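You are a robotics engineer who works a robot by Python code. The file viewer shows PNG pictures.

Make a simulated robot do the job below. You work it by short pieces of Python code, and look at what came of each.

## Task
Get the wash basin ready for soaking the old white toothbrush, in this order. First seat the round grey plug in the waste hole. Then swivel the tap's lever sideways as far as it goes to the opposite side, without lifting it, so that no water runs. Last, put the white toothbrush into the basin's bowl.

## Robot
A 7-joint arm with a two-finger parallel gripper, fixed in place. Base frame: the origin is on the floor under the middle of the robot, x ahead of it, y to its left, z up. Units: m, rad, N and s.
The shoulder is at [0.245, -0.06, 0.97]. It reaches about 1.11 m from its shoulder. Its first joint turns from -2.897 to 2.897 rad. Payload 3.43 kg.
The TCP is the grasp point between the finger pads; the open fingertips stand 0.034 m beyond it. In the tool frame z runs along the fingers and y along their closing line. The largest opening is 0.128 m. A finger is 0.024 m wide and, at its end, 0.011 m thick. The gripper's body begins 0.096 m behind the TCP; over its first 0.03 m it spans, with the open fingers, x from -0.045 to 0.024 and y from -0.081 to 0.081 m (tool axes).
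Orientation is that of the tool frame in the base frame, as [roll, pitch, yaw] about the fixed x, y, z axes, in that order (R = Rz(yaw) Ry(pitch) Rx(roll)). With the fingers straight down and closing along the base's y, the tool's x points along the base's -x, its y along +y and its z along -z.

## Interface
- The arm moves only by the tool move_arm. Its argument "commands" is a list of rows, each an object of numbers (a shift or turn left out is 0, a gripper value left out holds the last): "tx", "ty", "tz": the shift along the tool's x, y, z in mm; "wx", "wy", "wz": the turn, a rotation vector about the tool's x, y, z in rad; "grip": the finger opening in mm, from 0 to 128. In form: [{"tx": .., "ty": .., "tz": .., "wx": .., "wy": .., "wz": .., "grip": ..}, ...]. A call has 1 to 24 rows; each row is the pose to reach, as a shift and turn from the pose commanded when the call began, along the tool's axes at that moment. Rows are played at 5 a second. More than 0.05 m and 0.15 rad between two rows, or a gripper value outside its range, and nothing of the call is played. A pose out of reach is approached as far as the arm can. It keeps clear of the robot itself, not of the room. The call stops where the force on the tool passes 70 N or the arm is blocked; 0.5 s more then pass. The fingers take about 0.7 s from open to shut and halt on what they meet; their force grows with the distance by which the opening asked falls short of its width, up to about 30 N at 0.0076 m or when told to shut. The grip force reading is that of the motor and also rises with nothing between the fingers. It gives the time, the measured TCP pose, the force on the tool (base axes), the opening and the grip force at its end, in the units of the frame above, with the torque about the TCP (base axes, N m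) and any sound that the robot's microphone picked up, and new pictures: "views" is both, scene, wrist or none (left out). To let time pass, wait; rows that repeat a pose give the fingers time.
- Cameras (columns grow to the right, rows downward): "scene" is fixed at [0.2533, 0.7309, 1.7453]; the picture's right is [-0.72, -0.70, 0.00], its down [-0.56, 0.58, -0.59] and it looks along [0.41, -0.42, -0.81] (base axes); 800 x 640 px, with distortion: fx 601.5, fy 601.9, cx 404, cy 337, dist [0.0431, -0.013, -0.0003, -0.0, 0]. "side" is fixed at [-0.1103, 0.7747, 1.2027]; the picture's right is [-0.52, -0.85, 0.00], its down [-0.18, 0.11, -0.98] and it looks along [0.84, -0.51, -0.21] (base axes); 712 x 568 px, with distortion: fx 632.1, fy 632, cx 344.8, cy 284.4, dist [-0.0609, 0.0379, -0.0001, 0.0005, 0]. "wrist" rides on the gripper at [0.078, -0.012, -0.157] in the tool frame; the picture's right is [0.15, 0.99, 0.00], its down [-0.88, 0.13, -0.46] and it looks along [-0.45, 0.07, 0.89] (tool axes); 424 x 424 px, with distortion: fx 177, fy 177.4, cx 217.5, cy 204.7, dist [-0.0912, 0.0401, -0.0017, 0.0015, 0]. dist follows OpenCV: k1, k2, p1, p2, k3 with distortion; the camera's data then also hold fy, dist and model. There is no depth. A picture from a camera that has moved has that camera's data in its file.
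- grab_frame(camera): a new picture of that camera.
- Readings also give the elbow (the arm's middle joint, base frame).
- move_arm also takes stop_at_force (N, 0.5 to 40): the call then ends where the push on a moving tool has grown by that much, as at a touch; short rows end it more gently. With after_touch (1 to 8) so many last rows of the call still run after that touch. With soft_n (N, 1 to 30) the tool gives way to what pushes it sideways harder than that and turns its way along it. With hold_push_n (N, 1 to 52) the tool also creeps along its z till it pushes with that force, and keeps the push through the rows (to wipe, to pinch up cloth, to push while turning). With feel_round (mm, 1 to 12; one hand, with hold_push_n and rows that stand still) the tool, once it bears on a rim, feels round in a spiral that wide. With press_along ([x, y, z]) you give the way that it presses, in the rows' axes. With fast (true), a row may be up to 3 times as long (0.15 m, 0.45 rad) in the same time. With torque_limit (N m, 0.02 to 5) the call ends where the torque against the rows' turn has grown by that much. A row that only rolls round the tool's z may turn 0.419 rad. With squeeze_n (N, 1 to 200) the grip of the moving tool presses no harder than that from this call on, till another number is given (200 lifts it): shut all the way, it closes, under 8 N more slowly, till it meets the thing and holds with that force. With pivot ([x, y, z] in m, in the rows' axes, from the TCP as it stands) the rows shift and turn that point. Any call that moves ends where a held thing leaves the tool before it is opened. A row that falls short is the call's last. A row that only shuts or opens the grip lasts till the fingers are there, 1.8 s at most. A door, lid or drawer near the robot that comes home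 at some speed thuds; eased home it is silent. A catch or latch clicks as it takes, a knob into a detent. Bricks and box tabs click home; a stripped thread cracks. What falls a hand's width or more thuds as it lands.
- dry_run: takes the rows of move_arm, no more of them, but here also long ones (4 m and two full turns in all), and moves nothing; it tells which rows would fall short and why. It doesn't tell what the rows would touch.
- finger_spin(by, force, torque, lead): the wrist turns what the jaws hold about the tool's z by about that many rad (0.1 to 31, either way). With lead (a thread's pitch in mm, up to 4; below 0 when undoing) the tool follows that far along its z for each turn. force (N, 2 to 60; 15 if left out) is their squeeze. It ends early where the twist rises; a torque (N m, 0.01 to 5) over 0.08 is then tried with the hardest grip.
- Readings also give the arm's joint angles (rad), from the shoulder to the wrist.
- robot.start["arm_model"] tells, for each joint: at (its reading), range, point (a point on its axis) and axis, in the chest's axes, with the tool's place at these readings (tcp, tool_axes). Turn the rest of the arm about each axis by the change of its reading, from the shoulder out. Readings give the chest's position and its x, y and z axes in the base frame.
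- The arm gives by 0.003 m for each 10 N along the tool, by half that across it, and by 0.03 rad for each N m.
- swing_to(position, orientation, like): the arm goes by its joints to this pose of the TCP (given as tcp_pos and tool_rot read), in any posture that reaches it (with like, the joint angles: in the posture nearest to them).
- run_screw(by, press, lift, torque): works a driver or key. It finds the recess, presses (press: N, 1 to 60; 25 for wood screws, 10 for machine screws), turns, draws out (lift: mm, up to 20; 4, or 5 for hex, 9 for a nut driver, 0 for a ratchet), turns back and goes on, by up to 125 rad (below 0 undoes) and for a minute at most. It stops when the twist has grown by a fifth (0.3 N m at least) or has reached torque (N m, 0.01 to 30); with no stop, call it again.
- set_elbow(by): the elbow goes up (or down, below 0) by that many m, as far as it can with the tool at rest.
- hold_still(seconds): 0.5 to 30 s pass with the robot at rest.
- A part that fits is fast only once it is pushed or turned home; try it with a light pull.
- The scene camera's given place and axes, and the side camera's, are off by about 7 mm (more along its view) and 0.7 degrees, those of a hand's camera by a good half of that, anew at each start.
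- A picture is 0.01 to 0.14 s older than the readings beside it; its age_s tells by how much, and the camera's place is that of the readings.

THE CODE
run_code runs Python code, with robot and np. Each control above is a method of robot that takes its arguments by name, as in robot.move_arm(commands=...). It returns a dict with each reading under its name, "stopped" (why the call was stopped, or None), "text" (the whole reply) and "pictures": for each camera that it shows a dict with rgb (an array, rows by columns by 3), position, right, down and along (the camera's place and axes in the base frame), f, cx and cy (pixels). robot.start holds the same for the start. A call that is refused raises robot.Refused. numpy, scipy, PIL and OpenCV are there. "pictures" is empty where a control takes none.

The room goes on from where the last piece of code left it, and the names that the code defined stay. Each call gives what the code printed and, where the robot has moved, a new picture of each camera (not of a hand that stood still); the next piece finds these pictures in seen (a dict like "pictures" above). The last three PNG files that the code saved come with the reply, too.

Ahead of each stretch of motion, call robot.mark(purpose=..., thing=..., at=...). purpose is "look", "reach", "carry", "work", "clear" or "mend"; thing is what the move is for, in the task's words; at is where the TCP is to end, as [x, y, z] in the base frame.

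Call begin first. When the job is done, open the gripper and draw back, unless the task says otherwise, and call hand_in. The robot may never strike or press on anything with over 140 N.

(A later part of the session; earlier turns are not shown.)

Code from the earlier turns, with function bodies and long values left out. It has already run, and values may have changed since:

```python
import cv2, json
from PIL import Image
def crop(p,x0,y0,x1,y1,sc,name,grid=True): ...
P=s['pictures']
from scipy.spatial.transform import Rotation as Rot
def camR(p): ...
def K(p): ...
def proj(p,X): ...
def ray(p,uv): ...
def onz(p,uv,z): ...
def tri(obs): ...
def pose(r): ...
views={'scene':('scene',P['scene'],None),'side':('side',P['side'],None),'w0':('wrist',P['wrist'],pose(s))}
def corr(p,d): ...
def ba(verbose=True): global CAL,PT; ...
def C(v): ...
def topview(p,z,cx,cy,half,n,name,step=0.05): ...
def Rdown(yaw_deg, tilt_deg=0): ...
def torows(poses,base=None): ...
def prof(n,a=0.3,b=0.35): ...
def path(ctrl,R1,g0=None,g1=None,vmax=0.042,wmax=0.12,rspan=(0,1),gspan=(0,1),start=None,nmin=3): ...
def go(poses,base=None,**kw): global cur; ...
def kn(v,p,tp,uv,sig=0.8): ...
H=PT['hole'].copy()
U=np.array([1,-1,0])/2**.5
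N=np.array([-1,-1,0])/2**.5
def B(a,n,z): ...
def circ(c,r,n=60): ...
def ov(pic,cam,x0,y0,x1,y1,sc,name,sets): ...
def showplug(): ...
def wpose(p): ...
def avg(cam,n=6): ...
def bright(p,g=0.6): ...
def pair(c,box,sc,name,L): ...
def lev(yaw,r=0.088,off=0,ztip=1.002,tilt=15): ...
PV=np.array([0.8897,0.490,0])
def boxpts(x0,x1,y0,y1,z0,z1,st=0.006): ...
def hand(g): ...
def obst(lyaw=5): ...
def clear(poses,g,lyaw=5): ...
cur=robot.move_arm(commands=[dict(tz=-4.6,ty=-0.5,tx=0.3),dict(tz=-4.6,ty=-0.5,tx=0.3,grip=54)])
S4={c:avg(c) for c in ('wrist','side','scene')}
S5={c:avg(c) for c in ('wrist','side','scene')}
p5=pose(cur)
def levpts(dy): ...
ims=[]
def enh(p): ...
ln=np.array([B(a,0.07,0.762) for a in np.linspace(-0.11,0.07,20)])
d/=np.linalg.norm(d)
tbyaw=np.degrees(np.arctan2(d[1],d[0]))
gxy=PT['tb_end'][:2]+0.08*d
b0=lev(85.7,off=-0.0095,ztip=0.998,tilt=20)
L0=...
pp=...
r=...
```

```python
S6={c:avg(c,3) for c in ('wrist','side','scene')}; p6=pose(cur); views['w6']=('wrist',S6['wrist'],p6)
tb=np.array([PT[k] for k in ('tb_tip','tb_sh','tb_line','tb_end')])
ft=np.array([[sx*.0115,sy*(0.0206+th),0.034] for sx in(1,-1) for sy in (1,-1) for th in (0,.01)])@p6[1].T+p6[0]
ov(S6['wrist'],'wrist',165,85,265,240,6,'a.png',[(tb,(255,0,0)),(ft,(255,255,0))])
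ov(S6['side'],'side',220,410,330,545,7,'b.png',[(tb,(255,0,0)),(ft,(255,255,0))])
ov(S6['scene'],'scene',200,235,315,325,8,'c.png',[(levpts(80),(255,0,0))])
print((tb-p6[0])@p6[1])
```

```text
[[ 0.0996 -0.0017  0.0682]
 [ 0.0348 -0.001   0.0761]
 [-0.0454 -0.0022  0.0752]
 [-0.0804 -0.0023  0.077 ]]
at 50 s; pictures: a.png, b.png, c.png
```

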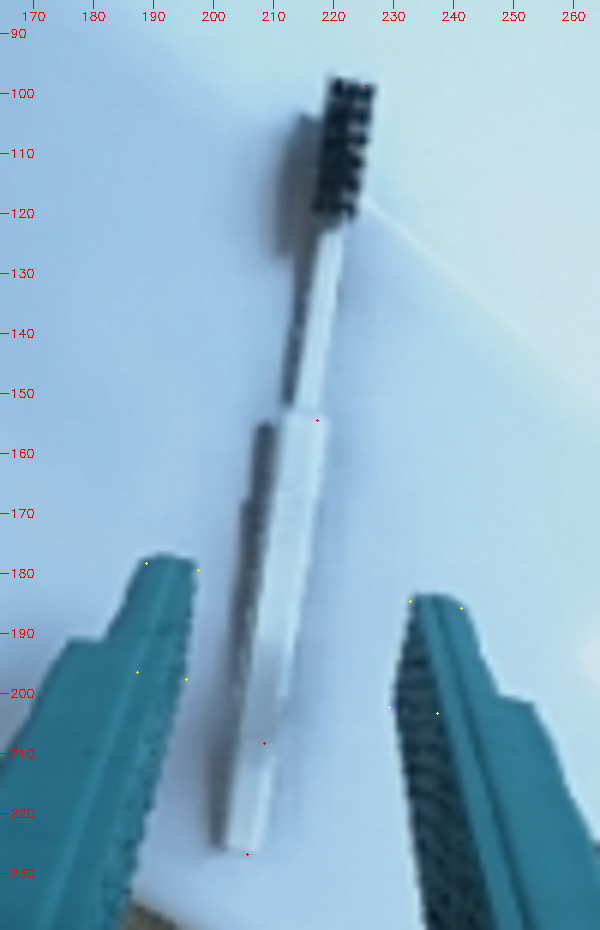

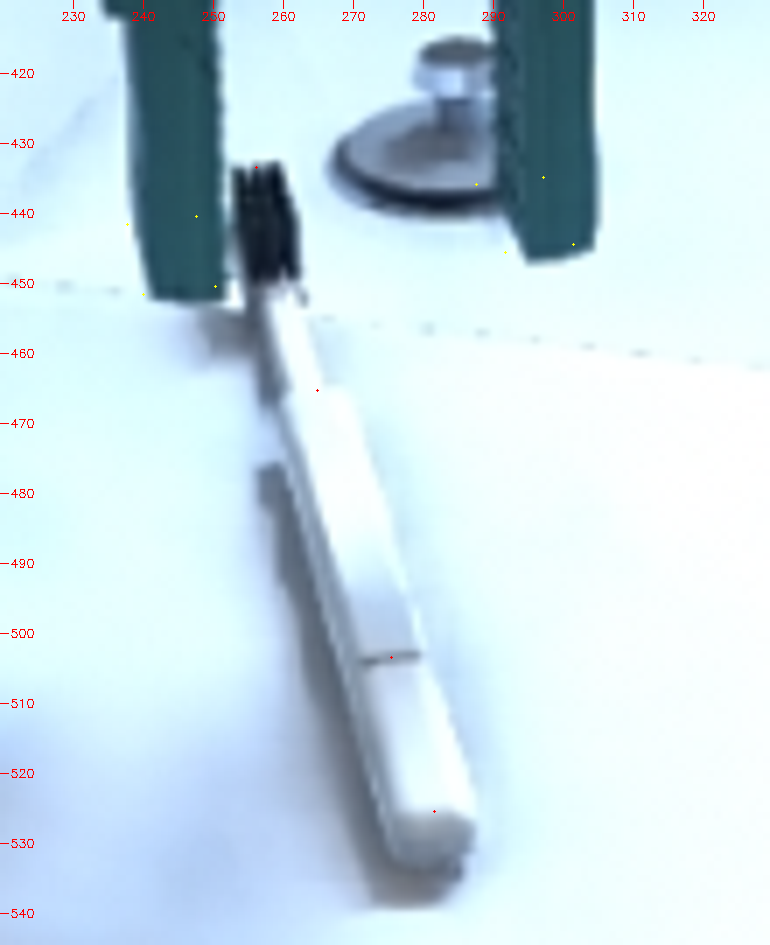

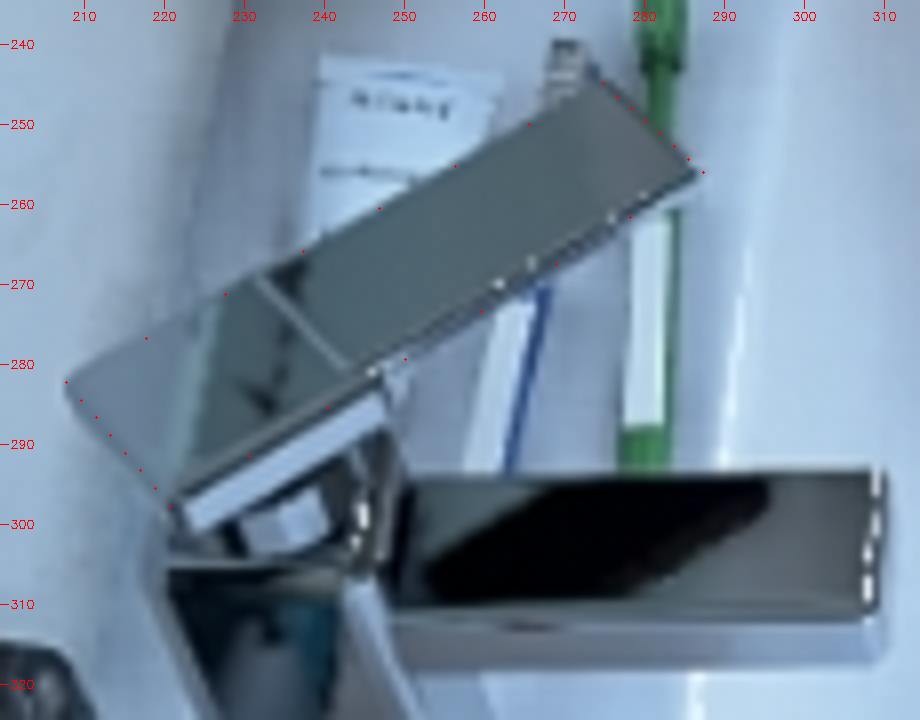

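```python
t0,R0=pose(cur); R0=Rdown(tbyaw+180)
G=t0+R0@np.array([0,-0.0039,0.0478])
robot.mark(purpose='reach',thing='white toothbrush',at=[float(x) for x in G])
pp=path([G+[0,0,0.025],G],R0,41,28,vmax=0.015,start=(t0,R0))
pp+=[(pp[-1][0],pp[-1][1],0)]
r=go(pp,base=(t0,R0),squeeze_n=15)
crop(robot.grab_frame(camera='side')['pictures']['side'],220,410,330,545,7,'b.png')
```

```text
time_s: 51.7
tcp_pos: [0.4339, 0.5307, 0.9018]
tool_rot: [3.138, 0.005, -0.287]
force: [0.7, -0.2, 1.4]
ft_torque: [0.0, -0.03, -0.04]
grip_width: 0.011
finger_force: 9.6
joint angles: [-1.548, 0.541, -0.443, 1.642, -0.384, 0.967, -1.374]
elbow: [0.2689, 0.209, 1.34]
joints allow a turn about the tool's z of: [5.236, -0.698]
  stopped: None
at 52 s; pictures: scene, wrist, side, b.png
```

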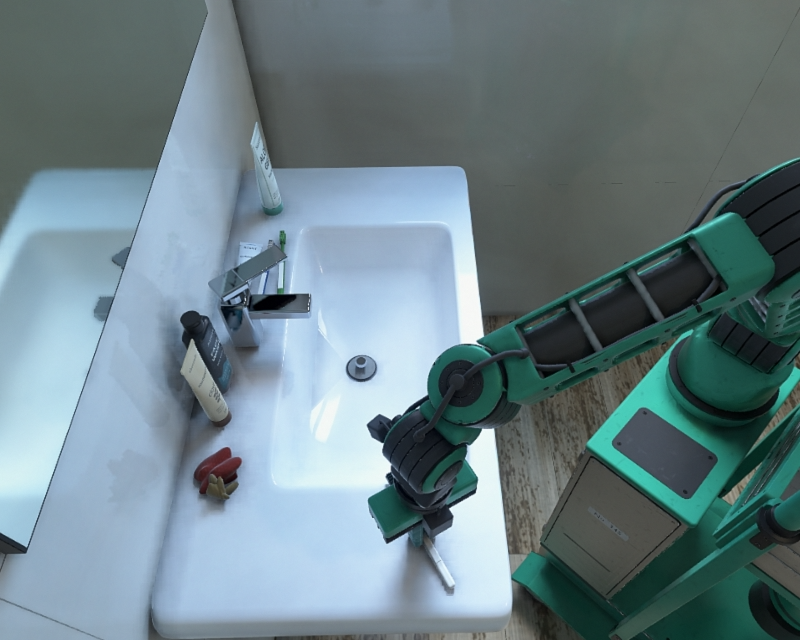

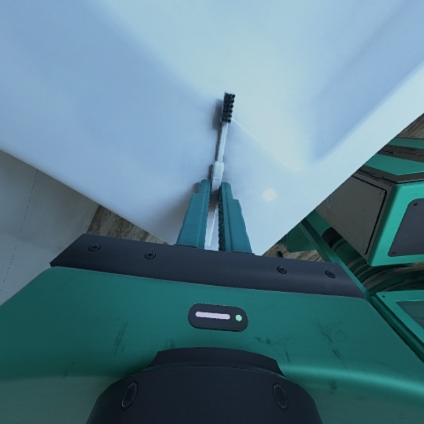

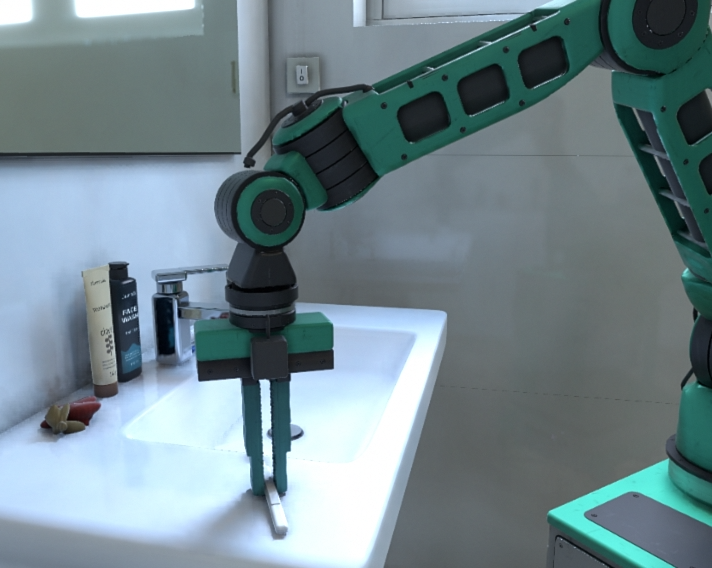

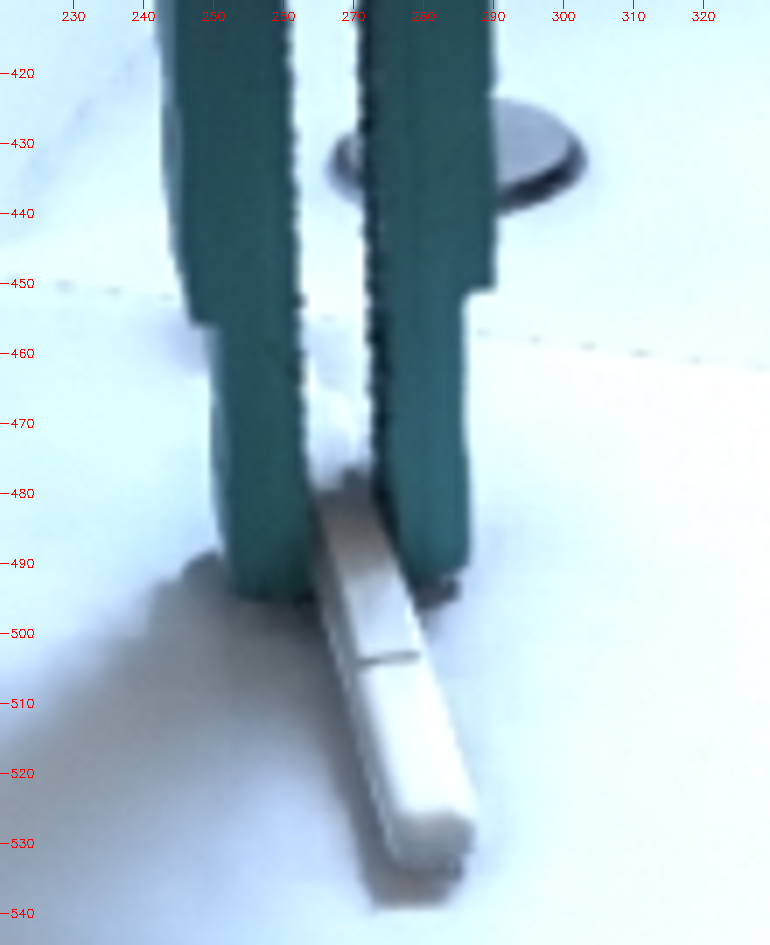

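```python
T=B(-0.01,0.072,0.825)
robot.mark(purpose='carry',thing='white toothbrush',at=[float(T[0]),float(T[1]),0.80])
pp=path([G+[0,0,0.055],B(-0.2,0.08,0.96),B(-0.01,0.072,0.93),T],Rdown(135),start=(G,R0),rspan=(0.08,0.75),vmax=0.036)
print(clear(pp,11,85)); print(np.array([[(t-H)@U,(t-H)@N,t[2]] for t,_,_ in pp]))
r=go(pp,base=(G,R0))
```

```text
{'spout': (0.0614, 14), 'lever': (0.1011, 13), 'body': (0.1594, 14), 'bottle': (0.1937, 12), 'tube': (0.1874, 8), 'mirror': (0.261, 7)}
[[-0.3519  0.1025  0.9071]
 [-0.3488  0.102   0.9222]
 [-0.3353  0.1     0.9417]
 [-0.3082  0.096   0.9545]
 [-0.2749  0.0911  0.9584]
 [-0.2404  0.0865  0.9583]
 [-0.206   0.0828  0.9566]
 [-0.1715  0.0799  0.9537]
 [-0.1371  0.0776  0.9497]
 [-0.1028  0.0759  0.9446]
 [-0.0696  0.0745  0.9349]
 [-0.0412  0.0733  0.9158]
 [-0.0227  0.0725  0.8898]
 [-0.0139  0.0722  0.8638]
 [-0.0107  0.072   0.8428]
 [-0.01    0.072   0.8295]
 [-0.01    0.072   0.825 ]]
time_s: 55.7
tcp_pos: [0.6979, 0.3101, 0.8246]
tool_rot: [3.136, -0.003, -0.781]
force: [0.0, 0.9, -0.3]
ft_torque: [-0.01, 0.03, 0.0]
grip_width: 0.0113
finger_force: 13.7
joint angles: [-1.101, 0.592, -0.62, 1.84, -0.44, 0.745, -1.482]
elbow: [0.3948, 0.18, 1.3286]
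joints allow a turn about the tool's z of: [4.712, -1.745]
  stopped: None
at 56 s; pictures: scene, wrist, side
```

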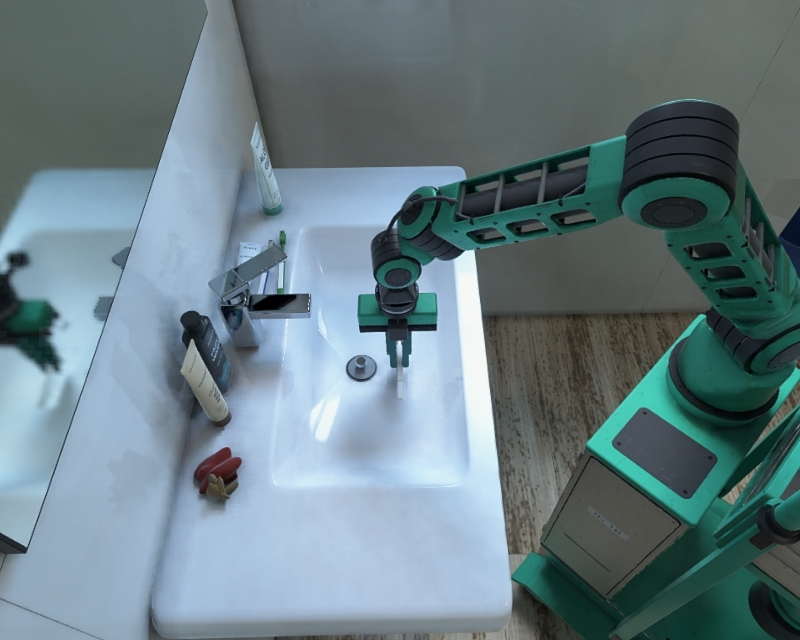

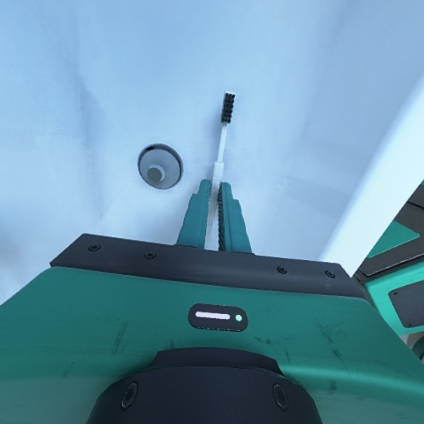

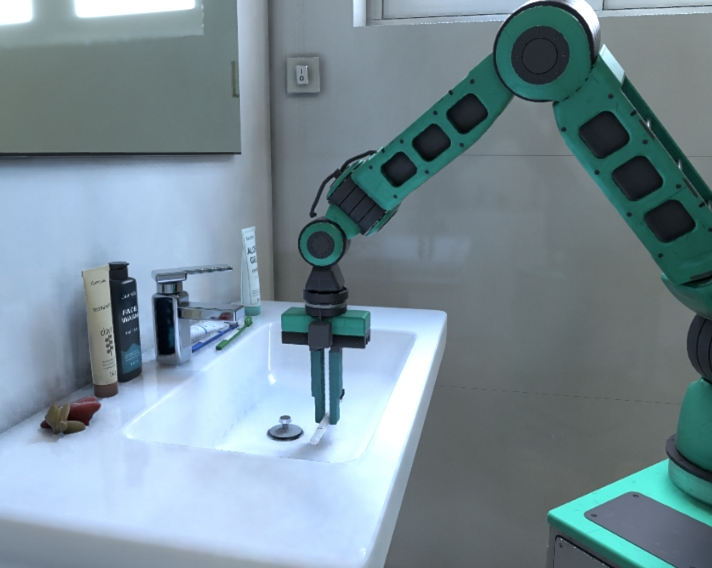

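```python
zs=[4,8,12,15,18,20.5,23,25,27,29,31,33,35]
cur=robot.move_arm(commands=[dict(tz=z) for z in zs],stop_at_force=2.5); print(cur['text'])
crop(robot.grab_frame(camera='side')['pictures']['side'],260,380,380,480,8,'b.png')
```

```text
time_s: 58.7
tcp_pos: [0.6966, 0.3098, 0.7954]
tool_rot: [3.136, -0.003, -0.781]
force: [-0.6, 0.8, 0.0]
ft_torque: [0.02, 0.0, 0.0]
grip_width: 0.0113
finger_force: 13.8
joint angles: [-1.103, 0.641, -0.627, 1.854, -0.454, 0.686, -1.48]
elbow: [0.4028, 0.1942, 1.3161]
joints allow a turn about the tool's z of: [4.712, -1.745]
chest position: [0.2581, 0.0004, 0.9654]
chest axes: [[0.9999, 0.0, -0.0137], [0.0, 1.0, 0.0], [0.0137, 0.0, 0.9999]]
stopped in row 13: the force on the tool changed by as much as was asked; the commanded pose now lies on the row's line, as far along as the tool got
at 59 s; pictures: scene, wrist, side, b.png
```

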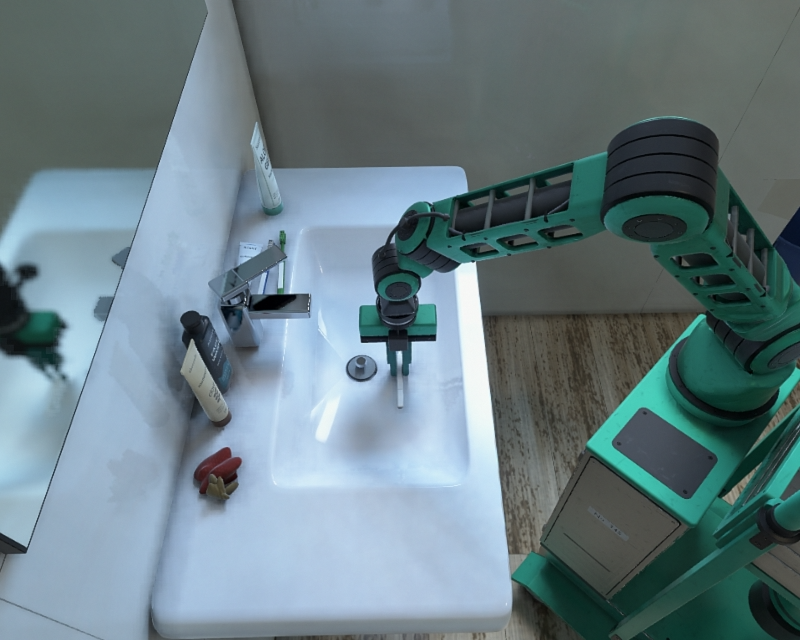

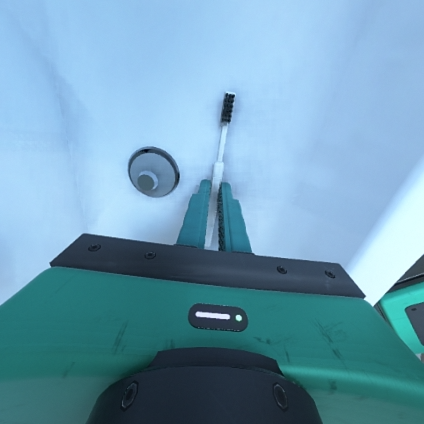

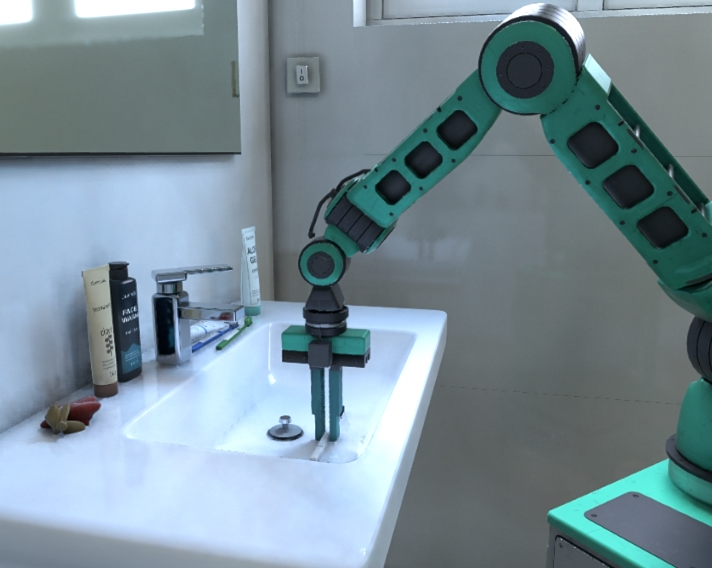

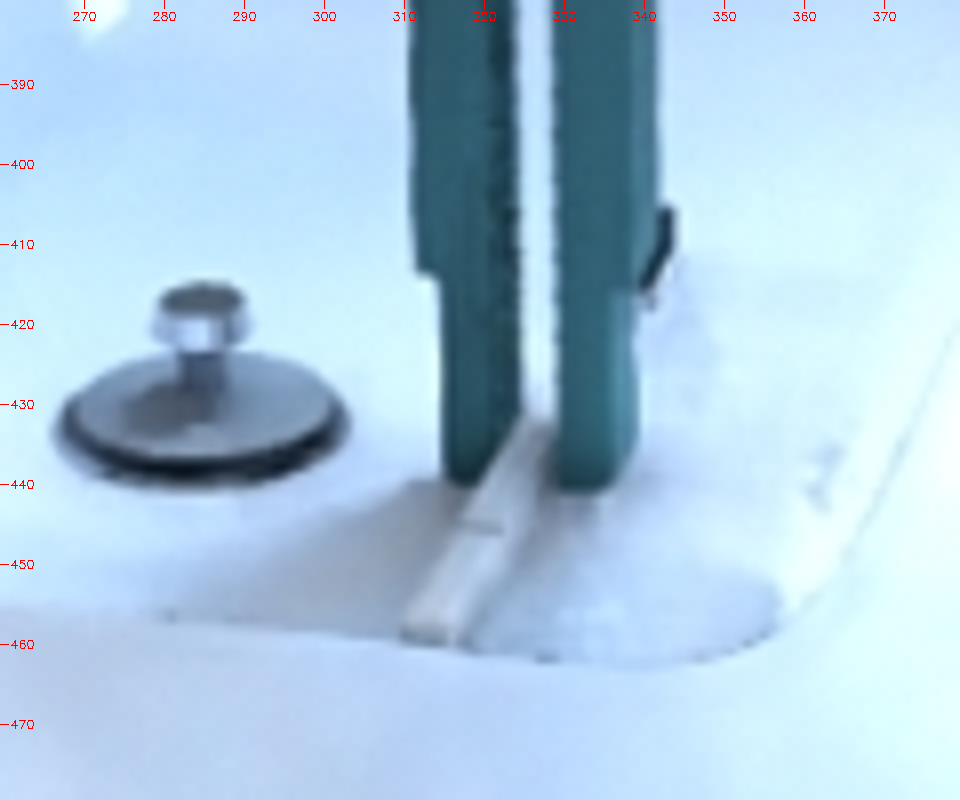

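```python
t0=np.array(cur['tcp_pos']); R0=Rdown(135); E=B(0.0,0.20,1.10)
robot.mark(purpose='clear',thing='white toothbrush',at=[float(x) for x in E])
pp=[(t0,R0,34)]+path([t0+[0,0,0.2],E],R0,34,100,start=(t0,R0),gspan=(0.25,0.8),vmax=0.04)
r=go(pp,base=(t0,R0))
F={c:avg(c,3) for c in ('wrist','side','scene')}
crop(F['scene'],180,215,480,450,4,'a.png'); ov(F['side'],'side',130,245,380,475,4,'b.png',[(levpts(80),(255,0,0))])
```

```text
time_s: 61.9
tcp_pos: [0.6138, 0.213, 1.1008]
tool_rot: [3.135, 0.006, -0.786]
force: [-0.5, -0.7, -0.4]
ft_torque: [0.0, -0.01, 0.01]
grip_width: 0.1003
finger_force: 0.1
joint angles: [-1.393, 0.01, -0.742, 1.824, -0.016, 1.307, -1.691]
elbow: [0.2758, -0.0303, 1.4248]
joints allow a turn about the tool's z of: [4.712, -1.92]
  stopped: None
at 62 s; pictures: scene, wrist, side, a.png, b.png
```

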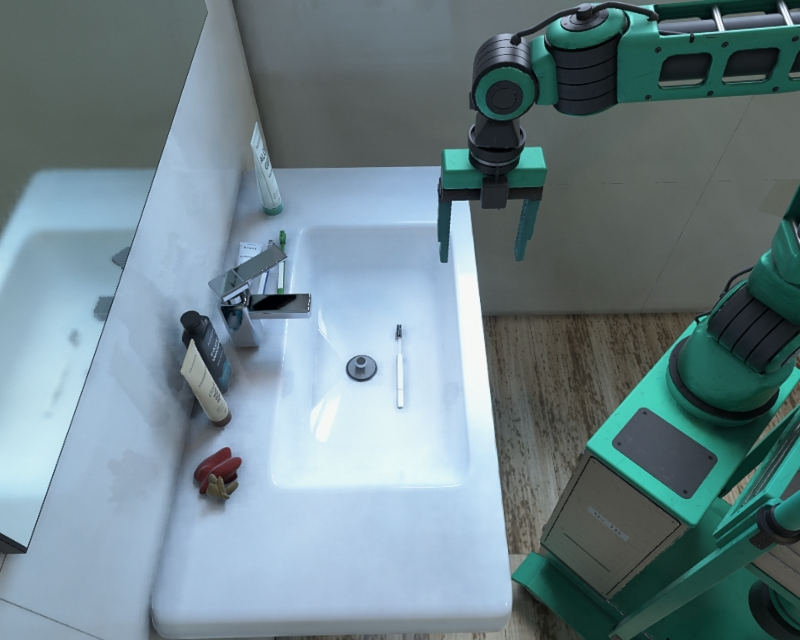

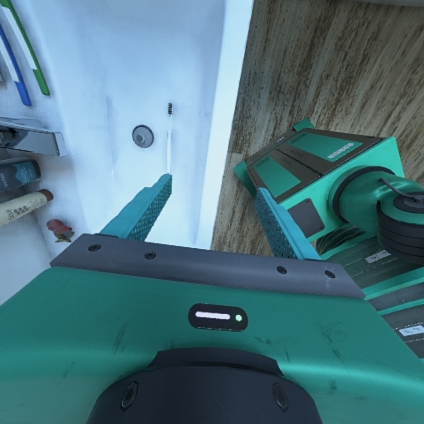

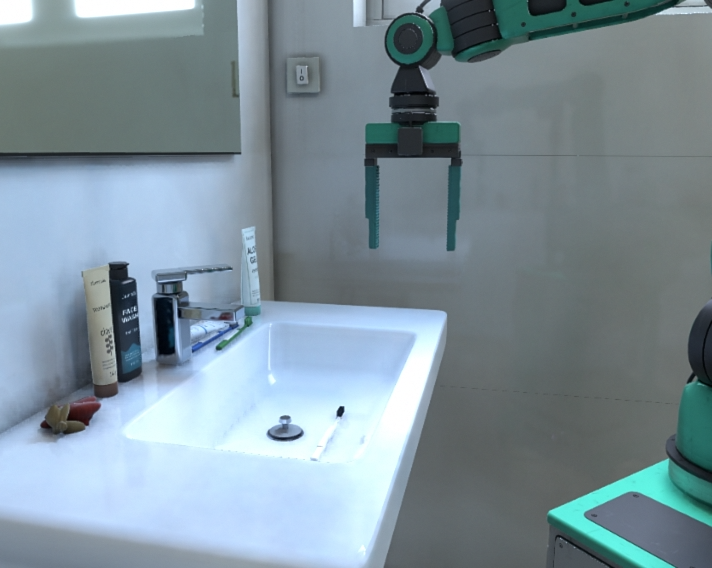

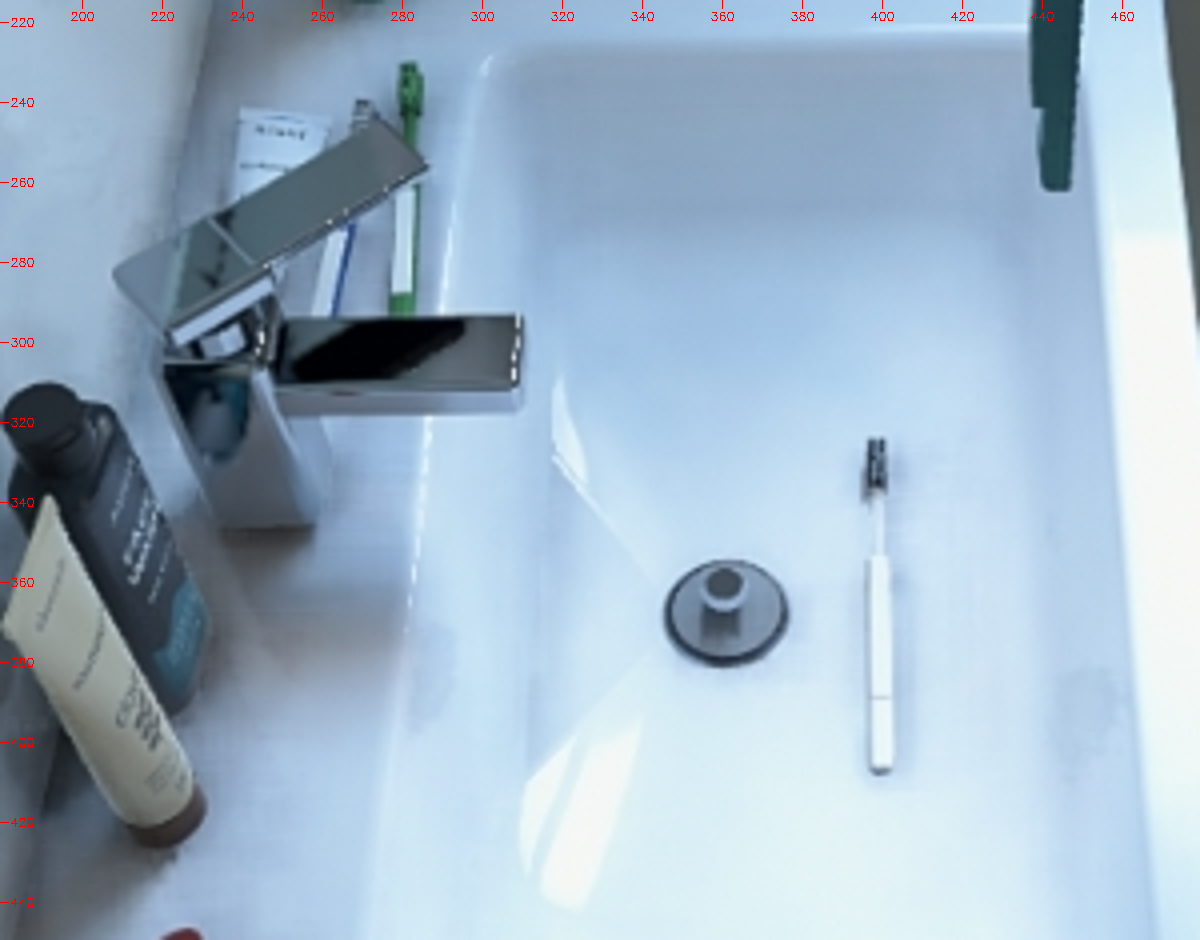

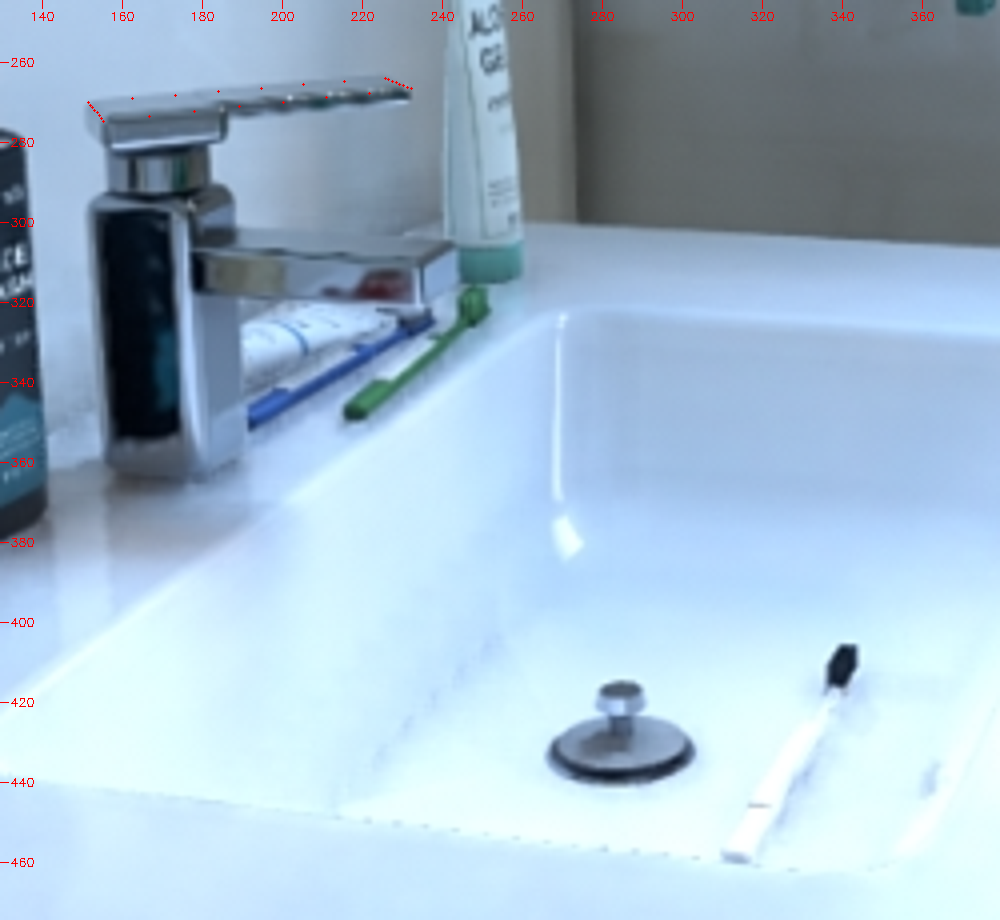

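Request:
hand_in()

```text
Handed in.
```

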